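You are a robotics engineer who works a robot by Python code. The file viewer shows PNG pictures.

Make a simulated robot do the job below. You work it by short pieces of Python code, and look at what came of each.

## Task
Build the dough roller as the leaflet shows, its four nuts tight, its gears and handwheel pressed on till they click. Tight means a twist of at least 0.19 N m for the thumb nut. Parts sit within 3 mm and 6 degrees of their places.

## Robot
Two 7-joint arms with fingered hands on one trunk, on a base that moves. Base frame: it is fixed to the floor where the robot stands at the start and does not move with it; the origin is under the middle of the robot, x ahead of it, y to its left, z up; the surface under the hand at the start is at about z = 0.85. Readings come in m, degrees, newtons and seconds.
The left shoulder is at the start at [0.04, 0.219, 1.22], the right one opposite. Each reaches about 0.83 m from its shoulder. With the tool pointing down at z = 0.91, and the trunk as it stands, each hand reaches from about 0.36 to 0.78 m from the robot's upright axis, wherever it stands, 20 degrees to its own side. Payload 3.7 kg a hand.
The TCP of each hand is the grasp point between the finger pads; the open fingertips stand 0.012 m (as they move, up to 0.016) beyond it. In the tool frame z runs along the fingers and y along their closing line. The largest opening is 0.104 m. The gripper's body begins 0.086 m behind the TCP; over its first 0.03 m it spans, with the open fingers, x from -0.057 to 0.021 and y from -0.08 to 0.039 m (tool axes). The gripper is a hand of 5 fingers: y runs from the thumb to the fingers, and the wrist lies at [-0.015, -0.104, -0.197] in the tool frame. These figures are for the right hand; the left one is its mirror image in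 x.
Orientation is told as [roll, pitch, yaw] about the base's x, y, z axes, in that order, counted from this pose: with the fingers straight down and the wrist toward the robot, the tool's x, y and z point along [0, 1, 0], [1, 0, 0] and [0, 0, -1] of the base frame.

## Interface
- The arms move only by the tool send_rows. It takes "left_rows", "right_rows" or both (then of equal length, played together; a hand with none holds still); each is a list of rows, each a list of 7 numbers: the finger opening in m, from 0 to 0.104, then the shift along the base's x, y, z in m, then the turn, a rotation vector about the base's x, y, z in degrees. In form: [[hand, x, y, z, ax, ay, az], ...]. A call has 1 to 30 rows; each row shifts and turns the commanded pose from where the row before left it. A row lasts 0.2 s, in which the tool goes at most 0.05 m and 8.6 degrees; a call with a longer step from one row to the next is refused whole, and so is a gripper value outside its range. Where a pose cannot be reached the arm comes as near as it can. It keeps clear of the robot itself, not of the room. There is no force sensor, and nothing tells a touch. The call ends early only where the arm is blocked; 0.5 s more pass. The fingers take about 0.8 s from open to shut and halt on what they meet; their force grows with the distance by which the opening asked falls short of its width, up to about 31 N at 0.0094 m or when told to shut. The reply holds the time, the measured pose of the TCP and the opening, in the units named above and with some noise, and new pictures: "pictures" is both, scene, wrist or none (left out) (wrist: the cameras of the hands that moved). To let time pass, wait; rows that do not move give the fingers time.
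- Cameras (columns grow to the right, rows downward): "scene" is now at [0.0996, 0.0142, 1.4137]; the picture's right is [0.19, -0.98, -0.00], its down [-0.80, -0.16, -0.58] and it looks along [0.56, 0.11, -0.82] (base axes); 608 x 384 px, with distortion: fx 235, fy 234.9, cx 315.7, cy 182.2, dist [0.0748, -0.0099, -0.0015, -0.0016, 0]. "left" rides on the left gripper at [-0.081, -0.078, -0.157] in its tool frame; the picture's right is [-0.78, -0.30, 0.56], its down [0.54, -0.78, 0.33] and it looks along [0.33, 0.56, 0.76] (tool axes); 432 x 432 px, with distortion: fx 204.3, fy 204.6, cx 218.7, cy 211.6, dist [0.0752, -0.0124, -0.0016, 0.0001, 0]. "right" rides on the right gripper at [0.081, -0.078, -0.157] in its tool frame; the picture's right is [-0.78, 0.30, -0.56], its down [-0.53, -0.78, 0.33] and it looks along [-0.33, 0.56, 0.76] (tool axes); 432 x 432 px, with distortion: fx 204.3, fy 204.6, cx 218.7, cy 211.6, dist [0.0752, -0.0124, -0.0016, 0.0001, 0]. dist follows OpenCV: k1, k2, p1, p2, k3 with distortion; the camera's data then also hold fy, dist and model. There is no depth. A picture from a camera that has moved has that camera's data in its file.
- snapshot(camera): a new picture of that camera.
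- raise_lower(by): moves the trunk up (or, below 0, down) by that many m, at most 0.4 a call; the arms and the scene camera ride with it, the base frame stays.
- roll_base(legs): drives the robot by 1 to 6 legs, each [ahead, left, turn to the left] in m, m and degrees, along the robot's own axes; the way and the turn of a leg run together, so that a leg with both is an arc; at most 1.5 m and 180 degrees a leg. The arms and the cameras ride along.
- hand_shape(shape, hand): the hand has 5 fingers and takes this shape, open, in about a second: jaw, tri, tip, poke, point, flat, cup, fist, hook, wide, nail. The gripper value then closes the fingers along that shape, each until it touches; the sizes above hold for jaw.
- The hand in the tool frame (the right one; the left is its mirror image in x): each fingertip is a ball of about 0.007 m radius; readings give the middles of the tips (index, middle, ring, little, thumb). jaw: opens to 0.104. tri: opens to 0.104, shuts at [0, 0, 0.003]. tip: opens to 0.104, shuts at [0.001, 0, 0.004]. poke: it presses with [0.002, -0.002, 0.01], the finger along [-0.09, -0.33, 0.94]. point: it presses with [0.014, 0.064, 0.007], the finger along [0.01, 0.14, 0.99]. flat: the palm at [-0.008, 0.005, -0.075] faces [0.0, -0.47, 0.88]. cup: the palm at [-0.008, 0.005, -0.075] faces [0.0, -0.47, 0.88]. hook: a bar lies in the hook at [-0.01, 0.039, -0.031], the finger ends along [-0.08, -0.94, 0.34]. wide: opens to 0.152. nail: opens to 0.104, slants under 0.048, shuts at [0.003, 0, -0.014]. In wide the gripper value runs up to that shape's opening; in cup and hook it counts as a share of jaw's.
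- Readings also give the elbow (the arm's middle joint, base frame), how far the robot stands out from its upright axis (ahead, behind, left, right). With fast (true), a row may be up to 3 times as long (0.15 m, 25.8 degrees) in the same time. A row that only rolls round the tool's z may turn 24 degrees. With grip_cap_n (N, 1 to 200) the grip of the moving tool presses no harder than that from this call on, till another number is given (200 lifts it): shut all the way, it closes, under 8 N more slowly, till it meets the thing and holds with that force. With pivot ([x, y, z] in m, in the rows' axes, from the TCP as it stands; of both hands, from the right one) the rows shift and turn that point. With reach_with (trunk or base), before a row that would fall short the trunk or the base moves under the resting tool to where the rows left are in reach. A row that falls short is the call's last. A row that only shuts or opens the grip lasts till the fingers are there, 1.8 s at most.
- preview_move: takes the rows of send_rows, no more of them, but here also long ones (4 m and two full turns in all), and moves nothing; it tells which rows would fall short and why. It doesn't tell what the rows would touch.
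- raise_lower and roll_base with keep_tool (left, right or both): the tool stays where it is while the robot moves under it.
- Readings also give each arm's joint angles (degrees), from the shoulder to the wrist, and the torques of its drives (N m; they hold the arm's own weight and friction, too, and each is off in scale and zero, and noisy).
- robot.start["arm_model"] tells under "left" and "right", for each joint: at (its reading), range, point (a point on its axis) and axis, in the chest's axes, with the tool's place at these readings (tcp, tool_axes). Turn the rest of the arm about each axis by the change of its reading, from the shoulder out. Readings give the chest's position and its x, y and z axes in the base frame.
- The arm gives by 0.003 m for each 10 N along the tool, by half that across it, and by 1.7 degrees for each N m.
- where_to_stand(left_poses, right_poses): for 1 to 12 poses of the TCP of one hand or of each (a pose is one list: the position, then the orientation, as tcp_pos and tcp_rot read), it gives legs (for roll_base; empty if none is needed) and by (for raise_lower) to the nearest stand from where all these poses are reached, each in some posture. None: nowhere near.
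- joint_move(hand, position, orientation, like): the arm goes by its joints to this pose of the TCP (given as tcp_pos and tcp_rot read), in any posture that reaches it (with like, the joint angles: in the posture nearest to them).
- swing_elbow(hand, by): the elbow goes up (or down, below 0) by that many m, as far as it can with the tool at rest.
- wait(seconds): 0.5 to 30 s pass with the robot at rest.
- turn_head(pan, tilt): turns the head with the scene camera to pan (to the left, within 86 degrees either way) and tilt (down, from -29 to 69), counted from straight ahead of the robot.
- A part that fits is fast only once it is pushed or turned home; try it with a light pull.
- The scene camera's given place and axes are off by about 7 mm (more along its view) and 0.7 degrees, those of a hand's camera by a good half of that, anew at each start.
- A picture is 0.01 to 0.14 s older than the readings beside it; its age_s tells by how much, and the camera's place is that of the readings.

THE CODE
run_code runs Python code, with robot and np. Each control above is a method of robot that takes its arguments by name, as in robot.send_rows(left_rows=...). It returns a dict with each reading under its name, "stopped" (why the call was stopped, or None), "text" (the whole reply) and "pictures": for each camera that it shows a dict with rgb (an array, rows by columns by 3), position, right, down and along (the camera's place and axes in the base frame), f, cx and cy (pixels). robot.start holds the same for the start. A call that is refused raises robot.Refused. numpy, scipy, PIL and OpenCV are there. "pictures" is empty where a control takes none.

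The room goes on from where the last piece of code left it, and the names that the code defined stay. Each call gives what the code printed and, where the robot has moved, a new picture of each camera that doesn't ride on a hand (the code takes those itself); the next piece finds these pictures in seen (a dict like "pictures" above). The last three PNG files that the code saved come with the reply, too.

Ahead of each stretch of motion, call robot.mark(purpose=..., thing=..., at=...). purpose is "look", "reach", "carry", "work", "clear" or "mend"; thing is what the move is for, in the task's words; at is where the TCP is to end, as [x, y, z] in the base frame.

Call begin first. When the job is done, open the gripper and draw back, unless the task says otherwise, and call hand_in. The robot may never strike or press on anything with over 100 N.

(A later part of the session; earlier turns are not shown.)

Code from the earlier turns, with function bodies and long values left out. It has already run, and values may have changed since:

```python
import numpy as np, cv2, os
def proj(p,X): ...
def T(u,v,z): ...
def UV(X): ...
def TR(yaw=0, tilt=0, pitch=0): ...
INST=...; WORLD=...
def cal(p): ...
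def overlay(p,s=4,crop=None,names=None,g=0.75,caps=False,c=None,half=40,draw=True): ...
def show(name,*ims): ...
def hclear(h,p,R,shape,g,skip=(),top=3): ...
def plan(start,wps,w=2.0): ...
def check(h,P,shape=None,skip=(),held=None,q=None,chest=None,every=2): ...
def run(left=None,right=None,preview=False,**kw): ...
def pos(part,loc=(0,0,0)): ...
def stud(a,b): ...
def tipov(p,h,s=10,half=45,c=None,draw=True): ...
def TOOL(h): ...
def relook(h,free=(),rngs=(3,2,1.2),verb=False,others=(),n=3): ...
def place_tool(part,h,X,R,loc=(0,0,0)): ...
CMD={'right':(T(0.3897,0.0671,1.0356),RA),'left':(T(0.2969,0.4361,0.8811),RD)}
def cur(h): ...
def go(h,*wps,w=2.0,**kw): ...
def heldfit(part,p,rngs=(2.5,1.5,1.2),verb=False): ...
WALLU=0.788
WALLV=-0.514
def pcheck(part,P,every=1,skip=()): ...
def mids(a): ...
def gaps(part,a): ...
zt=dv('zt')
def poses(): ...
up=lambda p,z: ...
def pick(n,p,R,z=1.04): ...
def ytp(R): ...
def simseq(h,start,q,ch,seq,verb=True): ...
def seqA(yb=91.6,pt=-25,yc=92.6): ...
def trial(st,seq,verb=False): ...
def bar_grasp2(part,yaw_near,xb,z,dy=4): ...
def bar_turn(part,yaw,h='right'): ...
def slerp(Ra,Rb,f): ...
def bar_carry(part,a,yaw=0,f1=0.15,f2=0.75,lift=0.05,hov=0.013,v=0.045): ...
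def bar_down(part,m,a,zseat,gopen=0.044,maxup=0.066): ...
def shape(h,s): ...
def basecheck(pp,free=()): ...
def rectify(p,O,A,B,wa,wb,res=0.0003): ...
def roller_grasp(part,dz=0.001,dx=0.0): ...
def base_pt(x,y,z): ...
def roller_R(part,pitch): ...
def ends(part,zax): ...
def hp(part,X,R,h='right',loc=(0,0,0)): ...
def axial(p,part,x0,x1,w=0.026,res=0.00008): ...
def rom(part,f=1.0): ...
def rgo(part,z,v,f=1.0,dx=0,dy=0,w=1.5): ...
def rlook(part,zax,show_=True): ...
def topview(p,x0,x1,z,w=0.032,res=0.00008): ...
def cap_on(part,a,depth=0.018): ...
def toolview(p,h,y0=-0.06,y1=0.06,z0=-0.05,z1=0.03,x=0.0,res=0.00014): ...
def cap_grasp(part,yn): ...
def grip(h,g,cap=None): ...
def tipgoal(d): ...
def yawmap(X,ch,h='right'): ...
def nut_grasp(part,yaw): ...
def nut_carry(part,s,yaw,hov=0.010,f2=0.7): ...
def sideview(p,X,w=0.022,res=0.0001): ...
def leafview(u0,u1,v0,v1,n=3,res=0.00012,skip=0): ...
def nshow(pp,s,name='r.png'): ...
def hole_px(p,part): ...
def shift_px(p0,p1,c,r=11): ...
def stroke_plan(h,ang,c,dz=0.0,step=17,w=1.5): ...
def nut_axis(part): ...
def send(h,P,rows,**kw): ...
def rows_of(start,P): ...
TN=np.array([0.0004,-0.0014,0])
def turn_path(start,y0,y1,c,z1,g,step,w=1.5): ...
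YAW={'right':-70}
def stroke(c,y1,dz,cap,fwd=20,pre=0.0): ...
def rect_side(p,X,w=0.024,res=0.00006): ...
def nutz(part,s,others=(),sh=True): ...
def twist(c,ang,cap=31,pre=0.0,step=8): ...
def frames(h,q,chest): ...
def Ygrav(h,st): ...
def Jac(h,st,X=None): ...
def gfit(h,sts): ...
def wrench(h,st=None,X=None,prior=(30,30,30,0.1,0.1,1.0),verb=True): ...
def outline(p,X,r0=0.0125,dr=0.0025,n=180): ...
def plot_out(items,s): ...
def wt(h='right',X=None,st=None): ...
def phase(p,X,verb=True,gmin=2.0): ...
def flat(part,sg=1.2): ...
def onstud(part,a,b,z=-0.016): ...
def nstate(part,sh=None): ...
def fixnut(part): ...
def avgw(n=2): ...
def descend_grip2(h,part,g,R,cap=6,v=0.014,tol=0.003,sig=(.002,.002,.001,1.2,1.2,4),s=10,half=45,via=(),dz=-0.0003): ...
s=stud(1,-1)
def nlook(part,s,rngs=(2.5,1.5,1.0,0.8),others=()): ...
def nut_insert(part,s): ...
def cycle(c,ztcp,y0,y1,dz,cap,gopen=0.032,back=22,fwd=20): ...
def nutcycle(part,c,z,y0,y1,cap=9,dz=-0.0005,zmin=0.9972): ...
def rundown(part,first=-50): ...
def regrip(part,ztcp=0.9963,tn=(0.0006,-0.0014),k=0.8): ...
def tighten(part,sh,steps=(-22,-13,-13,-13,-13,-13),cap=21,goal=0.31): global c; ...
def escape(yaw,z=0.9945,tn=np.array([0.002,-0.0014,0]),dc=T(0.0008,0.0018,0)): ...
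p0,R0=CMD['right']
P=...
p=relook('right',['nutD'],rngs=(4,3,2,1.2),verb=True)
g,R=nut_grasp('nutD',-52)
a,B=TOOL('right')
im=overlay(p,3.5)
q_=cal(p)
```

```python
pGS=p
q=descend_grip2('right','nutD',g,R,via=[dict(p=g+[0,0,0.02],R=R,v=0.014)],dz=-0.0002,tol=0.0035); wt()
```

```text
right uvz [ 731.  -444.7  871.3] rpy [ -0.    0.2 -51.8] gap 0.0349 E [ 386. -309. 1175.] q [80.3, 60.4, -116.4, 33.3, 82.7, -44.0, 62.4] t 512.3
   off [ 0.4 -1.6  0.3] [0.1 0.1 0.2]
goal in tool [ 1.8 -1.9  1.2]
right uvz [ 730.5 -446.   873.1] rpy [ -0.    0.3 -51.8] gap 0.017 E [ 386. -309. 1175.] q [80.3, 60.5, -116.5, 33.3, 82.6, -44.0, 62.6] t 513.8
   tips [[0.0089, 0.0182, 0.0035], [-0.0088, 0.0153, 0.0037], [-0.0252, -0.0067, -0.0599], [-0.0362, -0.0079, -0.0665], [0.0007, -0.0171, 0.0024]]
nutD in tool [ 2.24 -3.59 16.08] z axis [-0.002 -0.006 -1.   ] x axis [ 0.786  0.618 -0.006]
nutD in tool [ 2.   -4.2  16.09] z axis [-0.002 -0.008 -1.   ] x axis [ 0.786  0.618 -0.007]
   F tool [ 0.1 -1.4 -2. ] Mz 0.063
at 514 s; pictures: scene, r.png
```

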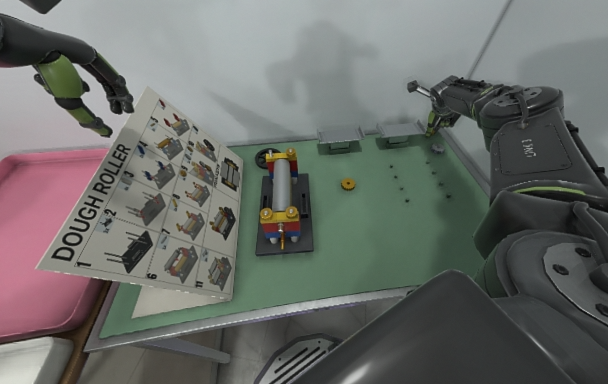

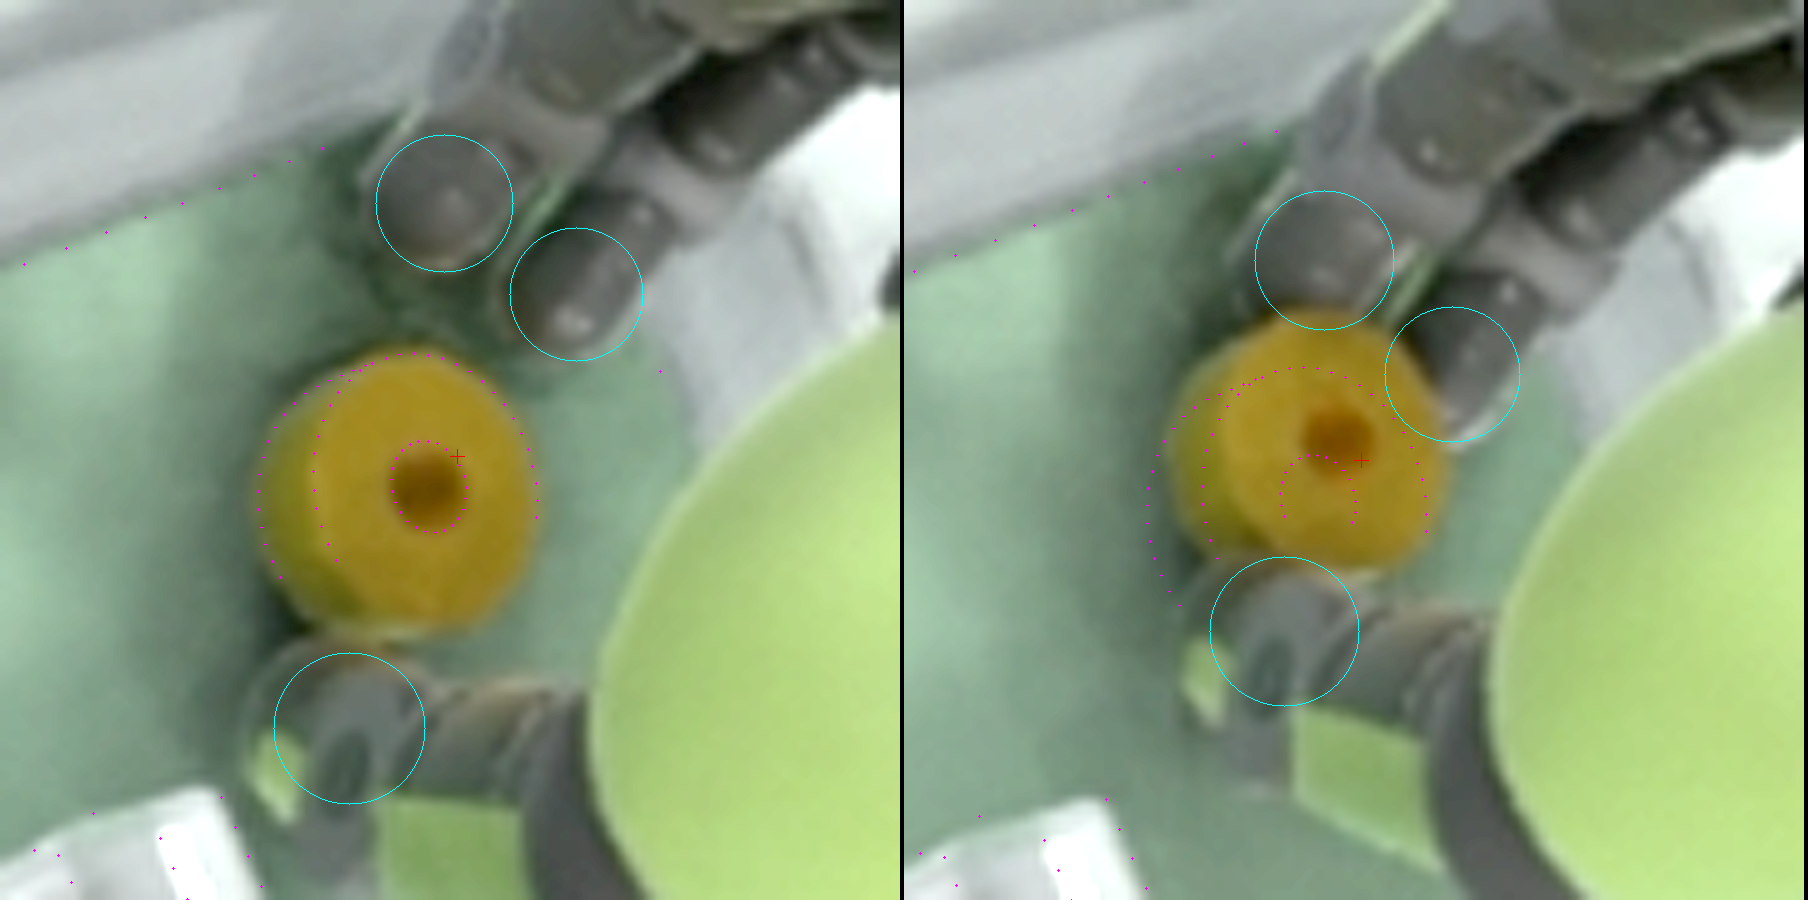

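```python
I=INST[WORLD['nutD']]; I['t']=np.array([0.0015,0.002,0.0155]); I['t0']=I['t'].copy(); heldfit('nutD',q,(4,3,2,1.2)); show('r.png',tipov(q,'right',10,45)); I['t0']=I['t'].copy()
s=stud(1,1); p0,R0=CMD['right']; R=TR(70); X=hp('nutD',s+[0,0,0.010],R); X=place_tool('nutD','right',s+[0,0,0.010],R,(0,0,0))
P=plan(cur('right'),[dict(p=p0+T(-0.003,0,0.014),v=0.01),dict(p=p0+T(-0.025,0.008,0.07),v=0.03),dict(p=p0+T(-0.06,0.04,0.14),R=TR(-48),v=0.04,a=8),dict(p=up(p0+(X-p0)*0.5,1.05)+T(-0.03,0,0),R=TR(-5),v=0.048,a=8),dict(p=up(p0+(X-p0)*0.88,1.05),R=TR(48),v=0.048,a=8),dict(p=X,R=R,v=0.03,a=8)],w=2.2)
robot.mark(purpose='carry',thing='thumb nut',at=[float(x) for x in X-[0,0,0.025]])
check('right',P,skip=('mat','nutD'),every=2); pcheck('nutD',P); run(right=P,preview=True)
```

```text
nutD in tool [ 2.38  1.61 15.35] z axis [ 0.008 -0.008 -1.   ] x axis [0.786 0.619 0.001]
0 [ 730. -443.  873.] g0 E [ 387. -308. 1175.] q [  80.   60. -117.   34.   82.  -44.   64.] arm [437.  99.  89. 169. 353.] [(5.4, 'table', 'mid2'), (19.7, 'wallR', 'lit1')] 
2 [ 722. -441.  898.] g0 E [ 373. -328. 1196.] q [  87.   65. -119.   43.   76.  -48.   68.] arm [437. 101.  97. 194. 380.] [(21.7, 'wallR', 'lit1'), (29.6, 'wallB', 'ix1')] 
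4 [ 699. -428.  953.] g0 E [ 338. -364. 1223.] q [ 101.   74. -120.   61.   66.  -58.   72.] arm [437.  88. 121. 248. 387.] [(33.9, 'wallR', 'lit1'), (39.5, 'tray2', 'thb2')] 
6 [ 670. -390. 1007.] g0 E [ 301. -391. 1227.] q [ 112.   82. -118.   78.   59.  -70.   70.] arm [437.  61. 157. 300. 380.] [(62.4, 'tray2', 'ix2'), (70.5, 'wallR', 'lit1')] 
8 [ 652. -309. 1027.] g0 E [ 291. -397. 1225.] q [ 116.   85. -116.   93.   59.  -73.   66.] arm [437.  55. 188. 300. 341.] [(92.4, 'tray2', 'ix2'), (94.6, 'wallB', 'ix1')] 
10 [ 635. -224. 1041.] g0 E [ 300. -392. 1232.] q [ 117.   82. -115.  104.   61.  -72.   62.] arm [437.  60. 213. 302. 306.] [(98.2, 'tray2', 'mid2'), (103.8, 'tray1', 'ix2')] 
12 [ 621. -147. 1050.] g0 E [ 318. -378. 1243.] q [ 117.   78. -114.  109.   66.  -68.   57.] arm [437.  74. 226. 304. 281.] [(111.4, 'tray1', 'mid2'), (125.5, 'wallB', 'mid1')] 
14 [ 613.  -84. 1050.] g0 E [ 338. -361. 1253.] q [ 115.   73. -113.  109.   71.  -61.   47.] arm [437.  91. 226. 305. 260.] [(123.8, 'tray1', 'ix2'), (129.4, 'nutB', 'ix2')] 
16 [ 605.  -22. 1050.] g0 E [ 363. -335. 1263.] q [ 113.   66. -113.  107.   78.  -55.   36.] arm [418. 117. 219. 305. 238.] [(74.6, 'nutB', 'ix2'), (79.5, 'base', 'ix2')] 
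18 [ 596.   38. 1048.] g0 E [ 388. -302. 1269.] q [ 110.   59. -111.  103.   87.  -49.   21.] arm [382. 150. 207. 305. 216.] [(40.9, 'base', 'ix2'), (42.0, 'nutB', 'ix2')] 
20 [ 584.   87. 1034.] g0 E [ 409. -269. 1263.] q [ 106.   52. -108.   98.   97.  -46.    3.] arm [343. 183. 193. 305. 189.] [(24.1, 'base', 'ix2'), (29.2, 'nutB', 'thb2')] 
22 [ 578.  108. 1026.] g0 E [ 418. -252. 1258.] q [ 103.   49. -107.   95.  102.  -46.   -6.] arm [325. 200. 187. 304. 177.] [(15.5, 'base', 'ix2'), (33.4, 'nutB', 'thb2')] 
part: [(0, 0.9, 'table'), (1, 8.5, 'table'), (2, 26.0, 'table'), (3, 46.1, 'tray2'), (4, 38.3, 'tray2'), (5, 43.3, 'tray2'), (6, 56.5, 'tray2'), (7, 70.4, 'tray2'), (8, 87.5, 'tray2'), (9, 86.8, 'tray2'), (10, 93.3, 'tray2'), (11, 100.3, 'tray1'), (12, 108.9, 'tray1'), (13, 119.6, 'tray1'), (14, 120.0, 'tray1'), (15, 99.6, 'nutB'), (16, 73.2, 'nutB'), (17, 50.5, 'nutB'), (18, 35.9, 'base'), (19, 26.5, 'base'), (20, 20.3, 'base'), (21, 11.9, 'base'), (22, 10.0, 'base')]
23 rows: every row is in reach
at 514 s; pictures: scene, r.png
```

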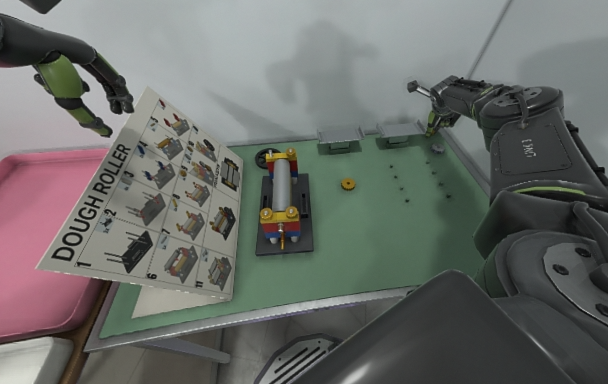

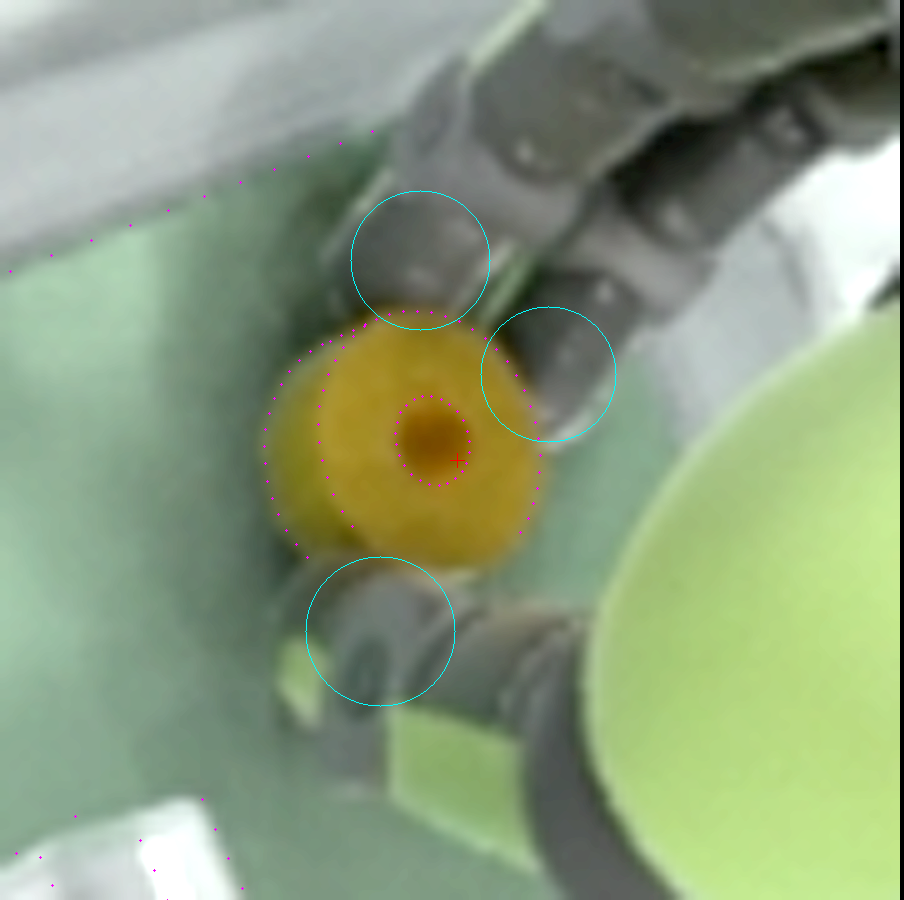

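```python
R=TR(55); X=place_tool('nutD','right',s+[0,0,0.010],R,(0,0,0))
P=plan(cur('right'),[dict(p=p0+T(-0.003,0,0.014),v=0.01),dict(p=p0+T(-0.018,0.008,0.07),v=0.03),dict(p=p0+T(-0.035,0.045,0.135),R=TR(-52),v=0.04,a=8),dict(p=up(p0+(X-p0)*0.5,1.045),R=TR(-30),v=0.048,a=8),dict(p=up(p0+(X-p0)*0.88,1.05),R=TR(30),v=0.048,a=8),dict(p=X,R=R,v=0.03,a=8)],w=2.2)
check('right',P,skip=('mat','nutD'),every=2)
run(right=P); YAW['right']=55
p=nlook('nutD',s); show('r.png',overlay(p,2.2),overlay(p,14,c=s,half=32))
```

```text
0 [ 730. -443.  873.] g0 E [ 387. -308. 1175.] q [  80.   60. -117.   34.   82.  -44.   64.] arm [437.  99.  89. 169. 353.] [(5.3, 'table', 'mid2'), (19.7, 'wallR', 'lit1')] 
2 [ 724. -441.  898.] g0 E [ 375. -326. 1194.] q [  87.   64. -119.   42.   77.  -48.   67.] arm [437. 101.  95. 193. 377.] [(21.6, 'wallR', 'lit1'), (27.6, 'wallB', 'ix1')] 
4 [ 710. -427.  953.] g0 E [ 349. -354. 1222.] q [ 100.   72. -120.   57.   68.  -58.   71.] arm [437.  98. 110. 248. 385.] [(36.0, 'wallR', 'lit1'), (37.8, 'tray2', 'thb2')] 
6 [ 693. -379. 1005.] g0 E [ 329. -370. 1236.] q [ 110.   76. -118.   72.   62.  -70.   75.] arm [437.  82. 129. 301. 365.] [(58.2, 'wallB', 'ix1'), (59.8, 'tray2', 'ix2')] 
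8 [ 677. -293. 1024.] g0 E [ 329. -370. 1242.] q [ 113.   75. -117.   87.   59.  -76.   79.] arm [437.  82. 154. 304. 312.] [(72.3, 'wallB', 'ix1'), (89.0, 'tray2', 'mid2')] 
10 [ 660. -204. 1039.] g0 E [ 346. -354. 1254.] q [ 114.   71. -116.   97.   60.  -80.   83.] arm [437.  98. 178. 305. 266.] [(86.7, 'wallB', 'ix1'), (93.8, 'tray1', 'ix2')] 
12 [ 645. -136. 1046.] g0 E [ 358. -340. 1262.] q [ 114.   67. -115.  103.   62.  -78.   81.] arm [435. 112. 201. 305. 244.] [(100.9, 'wallB', 'ix1'), (103.9, 'tray1', 'mid2')] 
14 [ 630.  -82. 1047.] g0 E [ 364. -332. 1265.] q [ 114.   65. -114.  107.   63.  -72.   73.] arm [414. 120. 219. 305. 234.] [(114.0, 'tray1', 'ix2'), (116.3, 'wallB', 'ix1')] 
16 [ 615.  -29. 1048.] g0 E [ 375. -319. 1270.] q [ 113.   62. -113.  108.   66.  -65.   64.] arm [393. 133. 228. 305. 225.] [(84.7, 'nutB', 'ix2'), (90.2, 'cap1', 'ix2')] 
18 [ 600.   25. 1049.] g0 E [ 389. -299. 1274.] q [ 112.   58. -112.  108.   71.  -59.   53.] arm [369. 153. 231. 305. 216.] [(48.0, 'nutB', 'ix2'), (49.4, 'base', 'ix2')] 
20 [ 588.   70. 1040.] g0 E [ 402. -277. 1273.] q [ 109.   53. -111.  105.   77.  -51.   39.] arm [344. 175. 225. 305. 199.] [(30.1, 'base', 'thb2'), (33.6, 'nutB', 'thb2')] 
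22 [ 578.  103. 1028.] g0 E [ 414. -257. 1267.] q [ 106.   50. -110.  101.   84.  -46.   24.] arm [321. 195. 215. 305. 181.] [(16.4, 'base', 'ix2'), (31.8, 'nutB', 'thb2')] 
23 [ 577.  107. 1026.] g0 E [ 416. -254. 1266.] q [ 106.   49. -109.  101.   86.  -46.   22.] arm [317. 198. 214. 305. 178.] [(15.5, 'base', 'ix2'), (33.8, 'nutB', 'thb2')] 
right uvz [ 574.6  106.5 1029.2] rpy [ 0.2  0.  54.8] gap 0.0178 E [ 412. -257. 1266.] q [105.1, 50.2, -108.4, 102.2, 84.1, -46.3, 23.2] t 519.7
   off [-2.5 -0.7  2.8] [ 0.1  0.2 -0.2]
nutD in tool [ 2.79  1.34 15.11] z axis [-0.003 -0.012 -1.   ] x axis [ 0.786  0.618 -0.01 ]
bottom - stud [-3.17 -0.66 12.03] top [-3.23 -0.83 27.  ]
   tcp z 1028.2 tips [[9.7, 16.9, 4.5], [-9.0, 14.5, 3.7], [0.7, -17.1, 2.4]]
at 520 s; pictures: scene, r.png
```

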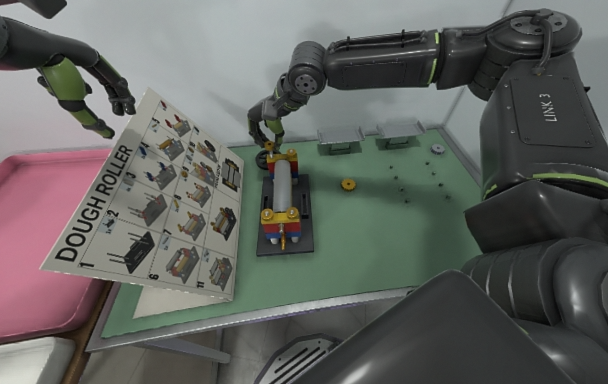

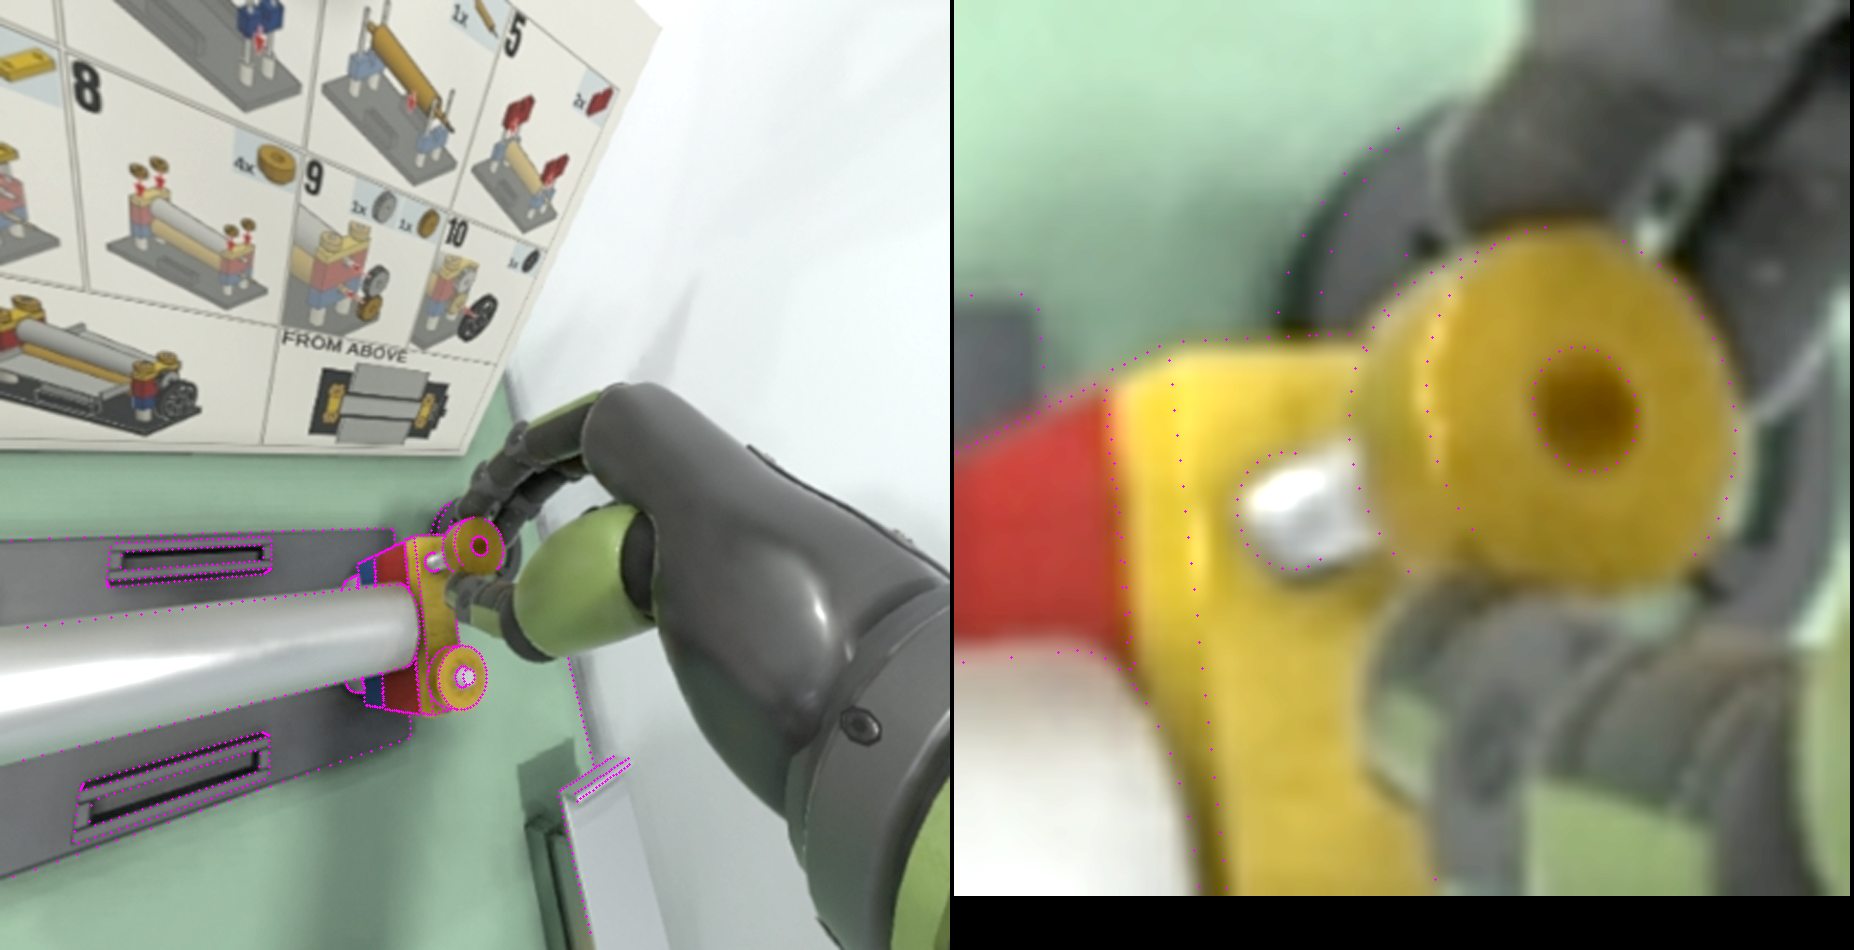

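```python
pLF=p
p0,R0=CMD['right']; d=s-pos('nutD')
go('right',dict(p=p0+[0.85*d[0],0.85*d[1],-0.0095],v=0.005),w=1.5)
p=nlook('nutD',s); show('r.png',overlay(p,14,c=s,half=32))
```

```text
right uvz [ 579.2  106.9 1019.6] rpy [ 0.2  0.1 54.9] gap 0.0178 E [ 417. -257. 1265.] q [103.7, 49.6, -108.5, 101.0, 83.5, -45.3, 22.8] t 520.8
   off [-0.6 -0.8  2.7] [-0.   0.2 -0.1]
nutD in tool [ 2.96  1.08 14.61] z axis [ 0.003 -0.012 -1.   ] x axis [ 0.786  0.619 -0.005]
bottom - stud [1.36 0.84 2.99] top [ 1.25  0.74 17.95]
   tcp z 1018.7 tips [[9.7, 16.9, 4.5], [-9.0, 14.5, 3.7], [0.7, -17.1, 2.4]]
at 521 s; pictures: scene, r.png
```

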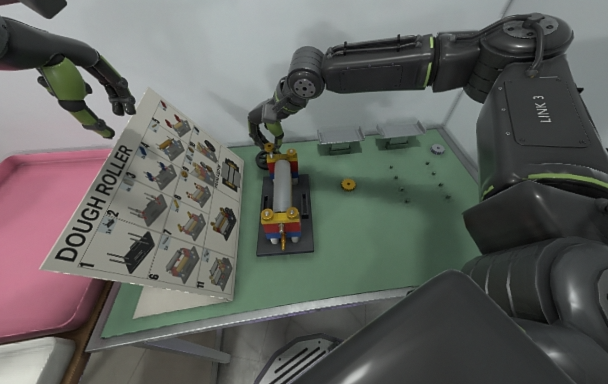

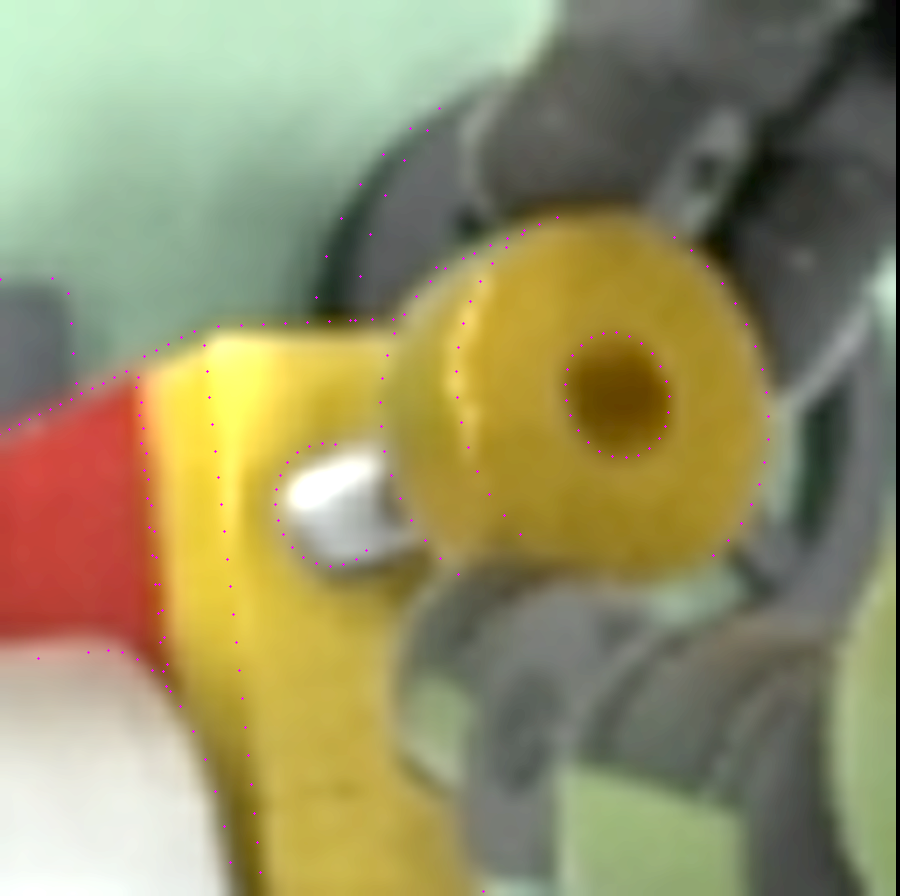

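```python
p0,R0=CMD['right']; d=s-pos('nutD')
go('right',dict(p=p0+[0.7*d[0],0.8*d[1],-0.002],v=0.002),w=1.0)
p=nlook('nutD',s); show('r.png',overlay(p,14,c=s,half=32))
if np.linalg.norm((s-pos('nutD'))[:2])<0.0012: nut_insert('nutD',s)
```

```text
right uvz [ 577.8  105.8 1015.8] rpy [ 0.2  0.  54.8] gap 0.0178 E [ 414. -256. 1263.] q [103.5, 49.9, -108.6, 101.3, 83.0, -45.1, 23.0] t 521.7
   off [-1.  -1.3  0.9] [ 0.1  0.2 -0.2]
nutD in tool [ 2.9   1.07 14.58] z axis [ 0.003 -0.012 -1.   ] x axis [ 0.786  0.619 -0.005]
bottom - stud [ 0.98 -0.53  0.08] top [ 0.86 -0.63 15.05]
   tcp z 1015.7 tips [[9.7, 16.9, 4.5], [-9.0, 14.5, 3.7], [0.7, -17.1, 2.4]]
right uvz [ 577.4  107.  1009.7] rpy [ 0.2  0.1 54.8] gap 0.0178 E [ 414. -256. 1260.] q [102.7, 49.8, -108.8, 101.3, 82.2, -44.4, 23.4] t 522.8
   off [-0.9 -0.3  1.8] [-0.   0.2 -0.2]
nutD in tool [ 2.74  1.29 14.93] z axis [-0.002 -0.012 -1.   ] x axis [ 0.786  0.618 -0.009]
bottom - stud [ 0.59  0.02 -6.97] top [ 0.56 -0.11  8.  ]
   tcp z 1009.0 tips [[9.7, 16.9, 4.5], [-9.0, 14.5, 3.7], [0.7, -17.1, 2.4]]
   F tool [-0.5  1.   0.6] Mz 0.023
right uvz [ 576.8  107.  1000.8] rpy [ 0.2 -0.1 54.9] gap 0.0179 E [ 418. -256. 1251.] q [101.5, 49.8, -109.1, 101.4, 80.7, -43.4, 24.1] t 524.0
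   off [-1.3 -0.4  3.9] [ 0.2  0.1 -0.1]
nutD in tool [ 3.01  1.25 14.33] z axis [ 0.008 -0.013 -1.   ] x axis [ 0.786  0.619 -0.002]
bottom - stud [ -0.27   0.18 -15.37] top [-0.48  0.08 -0.41]
   tcp z 1000.0 tips [[9.7, 16.9, 4.5], [-9.0, 14.5, 3.7], [0.7, -17.1, 2.4]]
   F tool [-0.6 -1.   2.6] Mz 0.070
at 524 s; pictures: scene, r.png
```

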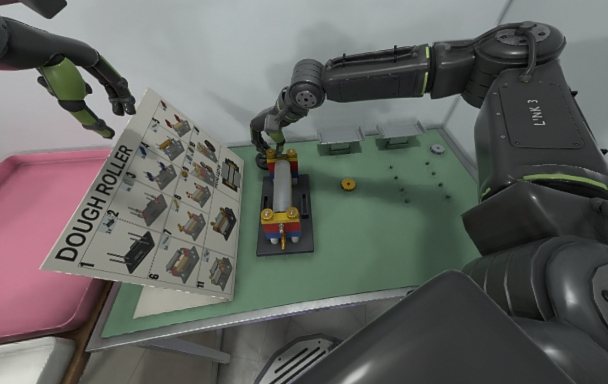

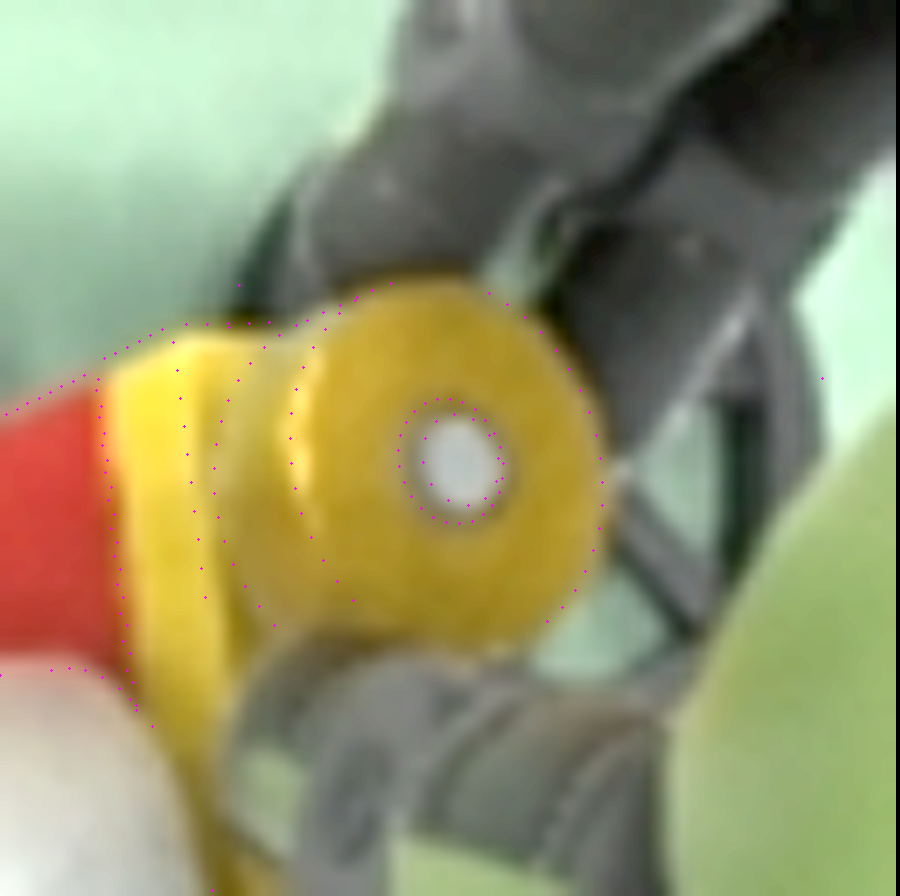

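```python
robot.mark(purpose='work',thing='thumb nut',at=[float(x) for x in up(s,0.996)])
p0,R0=CMD['right']; c=up(p0+R0@INST[WORLD['nutD']]['t'],0.992); print(UV(c-s)*1e3)
c=up(s+0.5*(c-s),0.992)
twist(c,-132,cap=7,step=15); wt(X=up(s,0.992)); p=nlook('nutD',s)
show('r.png',overlay(p,14,c=s,half=32))
c=up(s+T(0.0006,0.0005,0),0.992)
st=cur('right'); st=(up(c-st[1]@TN,st[0][2]),st[1],0.032); P=turn_path(st,YAW['right'],170,c,0.9988,0.032,22); check('right',P,skip=('nutD','base','cap1','cap2','silver'),every=3)
```

```text
[ 0.2722  0.1789 -9.0659]
right uvz [572.  108.9 998.3] rpy [ -0.1   0.  -77.1] gap 0.0199 E [ 436.  -61. 1272.] q [102.5, 13.5, -114.7, 71.6, 91.6, -106.7, 151.5] t 526.4
   off [-0.9 -1.5  1.4] [-0.   0.1 -0.1]
   torq [14.77, -1.73, 3.91, -0.56, -0.24, -0.05, 0.13] tips [[8.7, 18.7, 4.1], [-9.0, 14.5, 3.7], [1.0, -16.2, 1.2]]
   F tool [ 0.5 -1.4  2.8] Mz 0.018
nutD in tool [ 3.85  2.66 13.84] z axis [ 0.005 -0.01  -1.   ] x axis [ 0.786  0.619 -0.002]
bottom - stud [ -0.21  -0.85 -15.71] top [-0.12 -0.73 -0.74]
   tcp z 999.2 tips [[8.7, 18.7, 4.1], [-9.0, 14.5, 3.7], [1.0, -16.2, 1.2]]
0 [577. 109. 997.] g32 E [ 437.  -66. 1275.] q [ 103.   15. -116.   74.   88. -104.  146.] arm [140. 331. 216. 292. 164.] [(3.9, 'nutB', 'mid2'), (17.0, 'red2', 'mid2')] 
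3 [578. 110. 997.] g32 E [ 433. -163. 1298.] q [ 110.   32. -120.  103.   65.  -75.  106.] arm [221. 289. 271. 293. 157.] [(21.4, 'red2', 'thb2'), (29.2, 'nutB', 'mid2')] 
6 [578. 111. 998.] g32 E [ 417. -238. 1285.] q [ 110.   46. -122.   99.   89.  -36.   20.] arm [301. 214. 209. 293. 150.] [(14.5, 'nutB', 'thb2'), (18.8, 'red2', 'thb2')] 
9 [576. 112. 998.] g32 E [ 442. -180. 1223.] q [ 93.  36. -99.  65. 131. -75. -79.] arm [287. 272.  99. 294. 154.] [(17.6, 'nutB', 'thb2'), (19.9, 'red2', 'thb2')] 
12 [575. 111. 999.] g32 E [ 442.  -62. 1215.] q [  91.   15.  -99.   33.  127. -109. -127.] arm [221. 331.  62. 294. 156.] [(21.6, 'red2', 'mid2'), (33.7, 'nutB', 'ix2')]
at 526 s; pictures: scene, r.png
```

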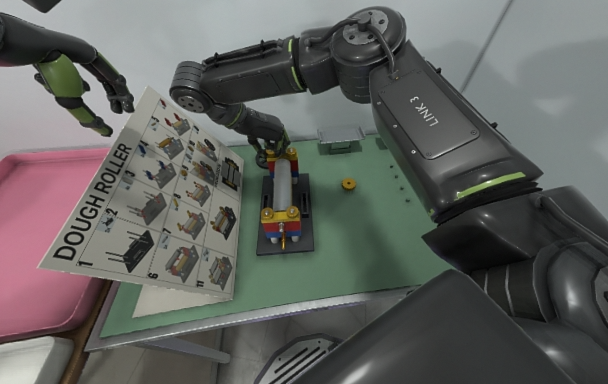

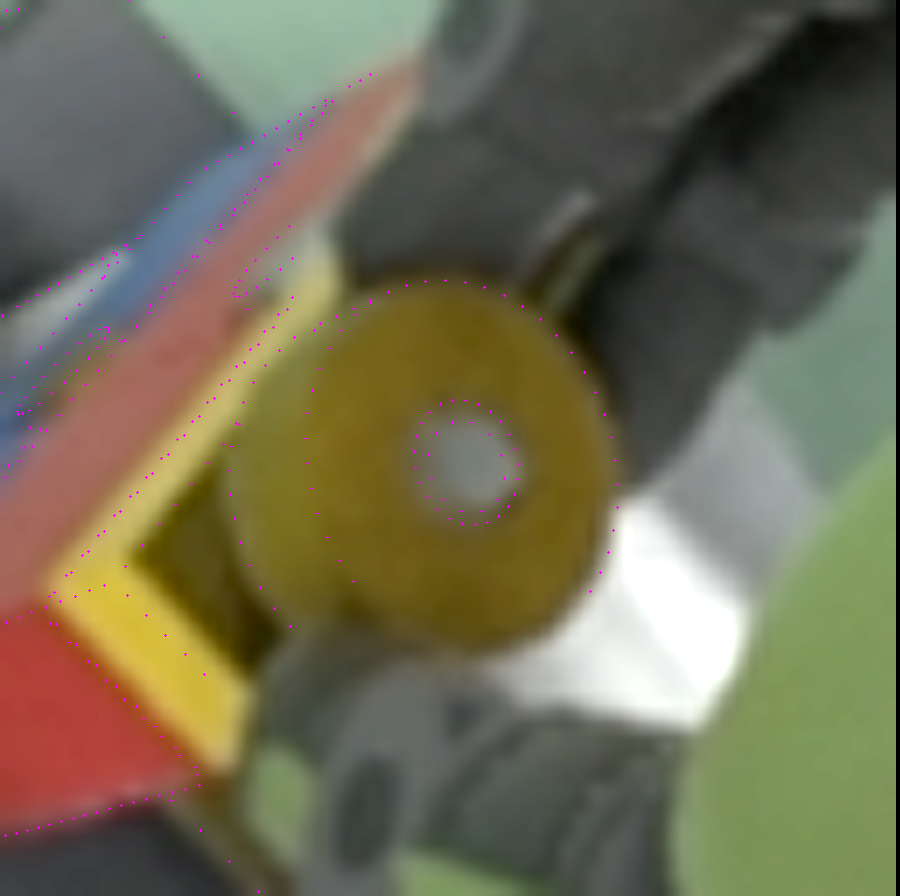

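```python
TN=np.array([0.0011,-0.0013,0.0]); onstud('nutD',1,1,-0.0156)
pa1,w=nutcycle('nutD',c,0.9992,170,-77,dz=-0.0008)
pa2,w=nutcycle('nutD',c,0.9988,170,-77) if np.linalg.norm(w[:2])<5 else (pa1,w)
p=nutz('nutD',s,sh=False)
show('r.png',*[overlay(x,10,c=s,half=28,draw=False,g=0.6) for x in (pa1,pa2,p)])
```

```text
right uvz [ 574.3  112.3 1001.6] rpy [ -0.4  -0.4 170.1] gap 0.0321 E [ 441.  -71. 1216.] q [90.6, 16.1, -96.7, 35.6, 125.6, -109.3, -124.9] t 531.0
   off [-1.2  0.7  2.4] [0.4 0.4 0.1]
nut in tool [ 2.8 -1.2 17.2] z -16.70 d [0.5 0.9 0.9]
   z 1001.6 pre 0.0
right uvz [ 572.8  105.1 1000.5] rpy [ -0.3  -0.1 -77. ] gap 0.0164 E [ 436.  -60. 1279.] q [102.9, 13.7, -115.8, 71.5, 92.1, -105.9, 150.7] t 535.1
   off [-3.1 -3.8  2.1] [-0.2  0.2 -0. ]
   torq [16.25, -1.05, 4.75, -2.46, -1.2, 0.6, 0.44] tips [[9.0, 14.8, 3.8], [-8.8, 11.2, 4.6], [-1.2, -19.0, 2.0]]
   F tool [ 5.8 -2.6  1.3] Mz -0.130
nut in tool [ 3.8 -2.1 15.1] z -15.89 d [-0.   0.7  0.7]
at 535 s; pictures: scene, r.png
```

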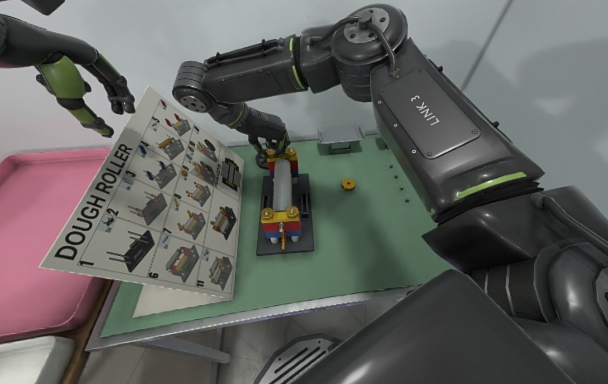

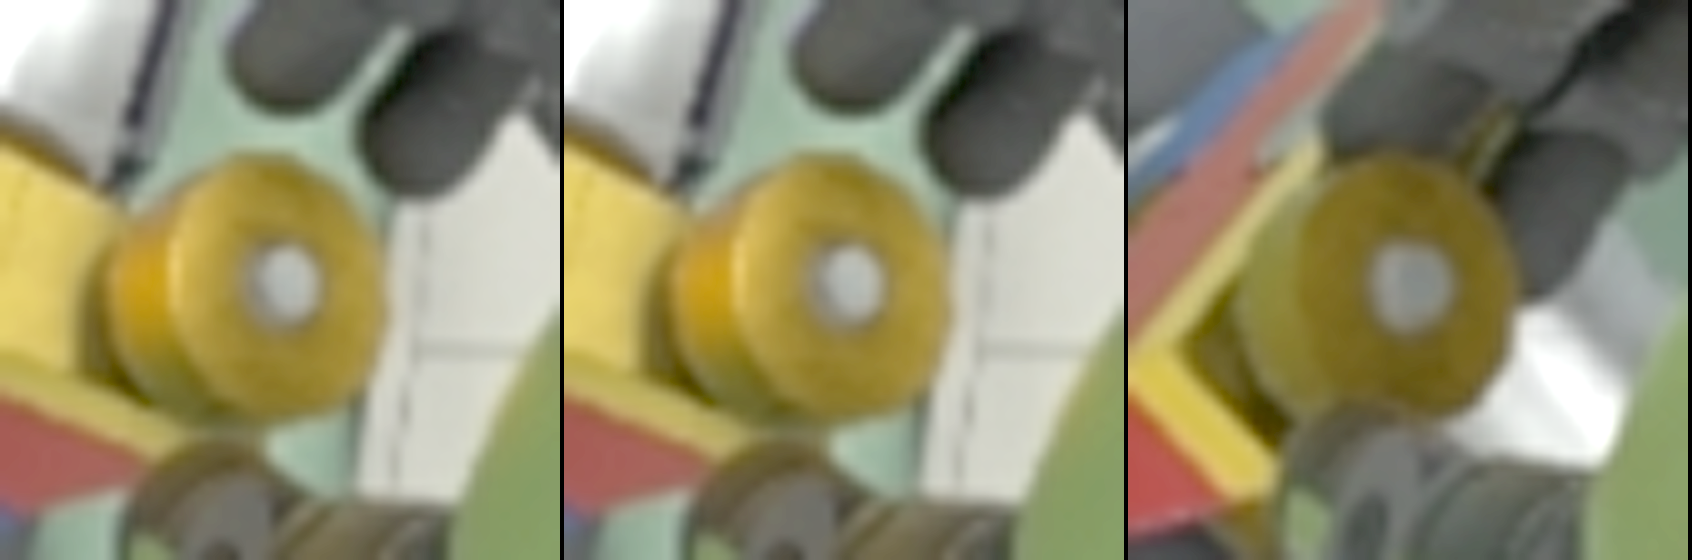

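```python
TN=np.array([0.0002,-0.0014,0.0]); c=up(s+T(0.0006,0.0008,0),0.992)
pa1,w=nutcycle('nutD',c,0.9975,170,-77,dz=-0.0006)
pa2,w=nutcycle('nutD',c,0.9970,170,-77) if np.linalg.norm(w[:2])<5 else (pa1,w)
p=nutz('nutD',s,sh=False)
show('r.png',*[overlay(x,10,c=s,half=28,draw=False,g=0.6) for x in (pa1,pa2,p)])
```

```text
right uvz [574.4 111.5 998.8] rpy [ -0.3  -0.5 170.2] gap 0.0312 E [ 445.  -71. 1210.] q [89.1, 16.3, -93.2, 35.8, 122.6, -109.8, -124.5] t 539.4
   off [-0.9  0.4  1.3] [0.3 0.5 0.2]
nut in tool [ 2.1 -1.5 15. ] z -17.41 d [1.  0.8 0.4]
   z 998.6 pre 0.0
right uvz [573.5 107.2 997. ] rpy [ -0.3  -0.2 -77.3] gap 0.0151 E [ 438.  -59. 1274.] q [102.7, 13.2, -116.0, 70.8, 92.2, -105.9, 150.7] t 543.5
   off [-3.3 -2.   0.1] [-0.3  0.2 -0.3]
   torq [16.09, -1.65, 5.69, -2.08, -0.8, 0.89, 0.31] tips [[8.2, 14.6, 5.0], [-8.4, 12.0, 4.1], [0.5, -18.4, 2.4]]
   F tool [ 4.8 -4.8  0.9] Mz -0.087
nut in tool [ 2.9 -1.5 13.3] z -16.19 d [-0.7  0.7  0.6]
at 544 s; pictures: scene, r.png
```

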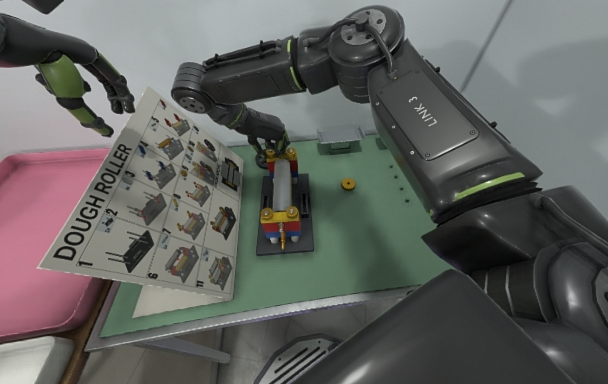

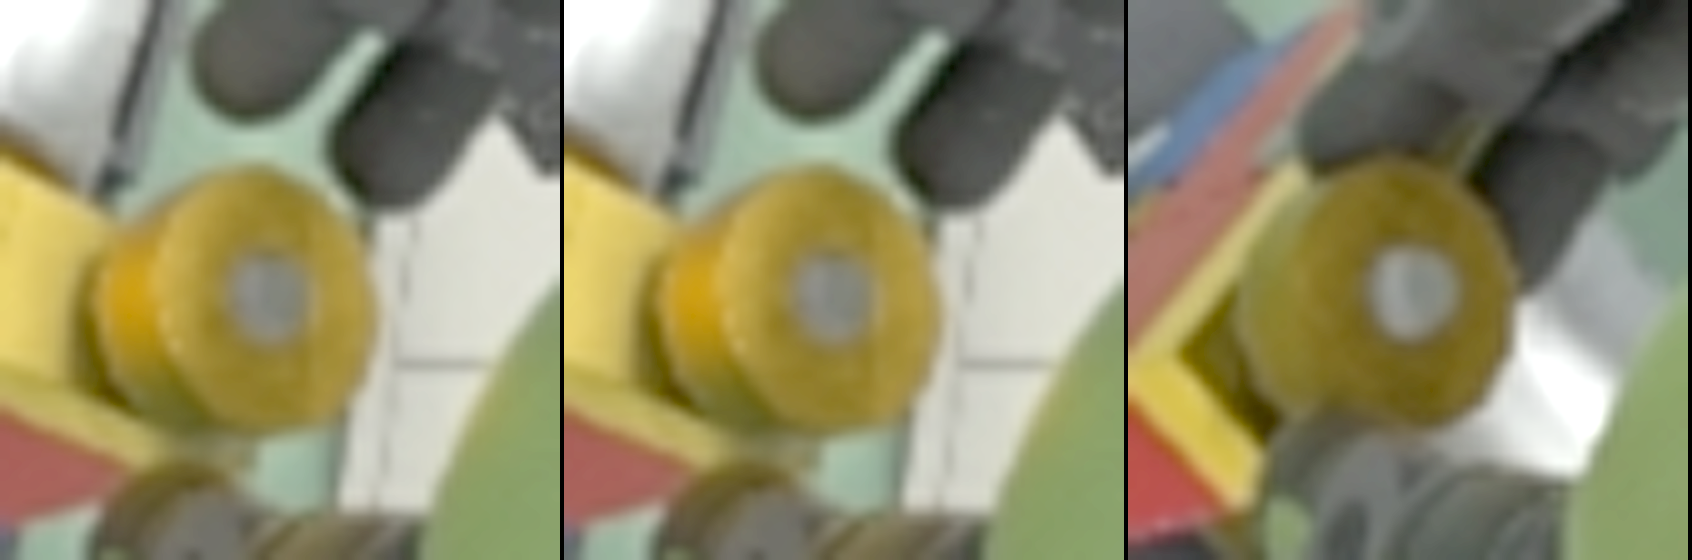

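```python
TN=np.array([0.0004,-0.0014,0.0]); c=up(s+T(-0.0003,-0.0009,0),0.992)
pa1,w=nutcycle('nutD',c,0.9975,170,-77,dz=-0.0004)
pa2,w=nutcycle('nutD',c,0.9972,170,-77,dz=-0.0004) if np.linalg.norm(w[:2])<5 else (pa1,w)
p=nutz('nutD',s,sh=False)
show('r.png',*[overlay(x,10,c=s,half=28,draw=False,g=0.6) for x in (pa1,pa2,p)])
```

```text
right uvz [573.5 108.3 999. ] rpy [ -0.1  -0.3 169.9] gap 0.0331 E [ 444.  -74. 1214.] q [89.8, 17.1, -94.9, 37.3, 124.1, -108.9, -124.0] t 548.3
   off [-0.9 -1.3  1.5] [ 0.1  0.3 -0.1]
nut in tool [ 0.2 -1.9 15.9] z -17.73 d [1.3 0.9 0.3]
   z 999.2 pre 0.0
right uvz [575.8 107.5 999.4] rpy [ -0.1   0.1 -76.8] gap 0.0155 E [ 440.  -63. 1280.] q [102.9, 14.0, -115.7, 72.0, 91.8, -105.5, 150.9] t 553.1
   off [ 0.2 -0.   2.3] [0.1 0.1 0.2]
   torq [17.61, 1.22, 4.29, -2.18, -1.16, -0.81, 0.31] tips [[7.8, 14.0, 3.4], [-9.8, 11.4, 4.3], [-0.3, -19.5, 3.2]]
   F tool [ 2.4  1.7 -2.9] Mz -0.014
right uvz [575.1 109.4 999.6] rpy [ -0.1  -0.4 170. ] gap 0.0313 E [ 443.  -77. 1216.] q [90.2, 16.8, -96.2, 36.7, 125.0, -109.0, -124.6] t 557.9
   off [ 0.7 -0.2  2.4] [ 0.1  0.4 -0. ]
nut in tool [-0.  -0.9 17.9] z -18.76 d [0.4 1.  0.6]
   z 1000.2 pre 0.0
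right uvz [575.8 108.5 999.6] rpy [ -0.    0.1 -77.4] gap 0.018 E [ 436.  -61. 1277.] q [102.8, 13.7, -115.5, 71.3, 92.0, -106.0, 151.0] t 562.4
   off [0.2 1.  2.8] [ 0.1  0.  -0.4]
   torq [15.86, -0.37, 4.39, -1.31, -0.37, -1.07, 0.1] tips [[9.2, 13.9, 3.5], [-8.3, 13.3, 4.7], [1.6, -18.0, 3.6]]
   F tool [-1.3  1.  -1.9] Mz 0.041
nut in tool [ 0.9 -0.7 16.8] z -18.95 d [-0.8  0.5  0.8]
at 562 s; pictures: scene, r.png
```

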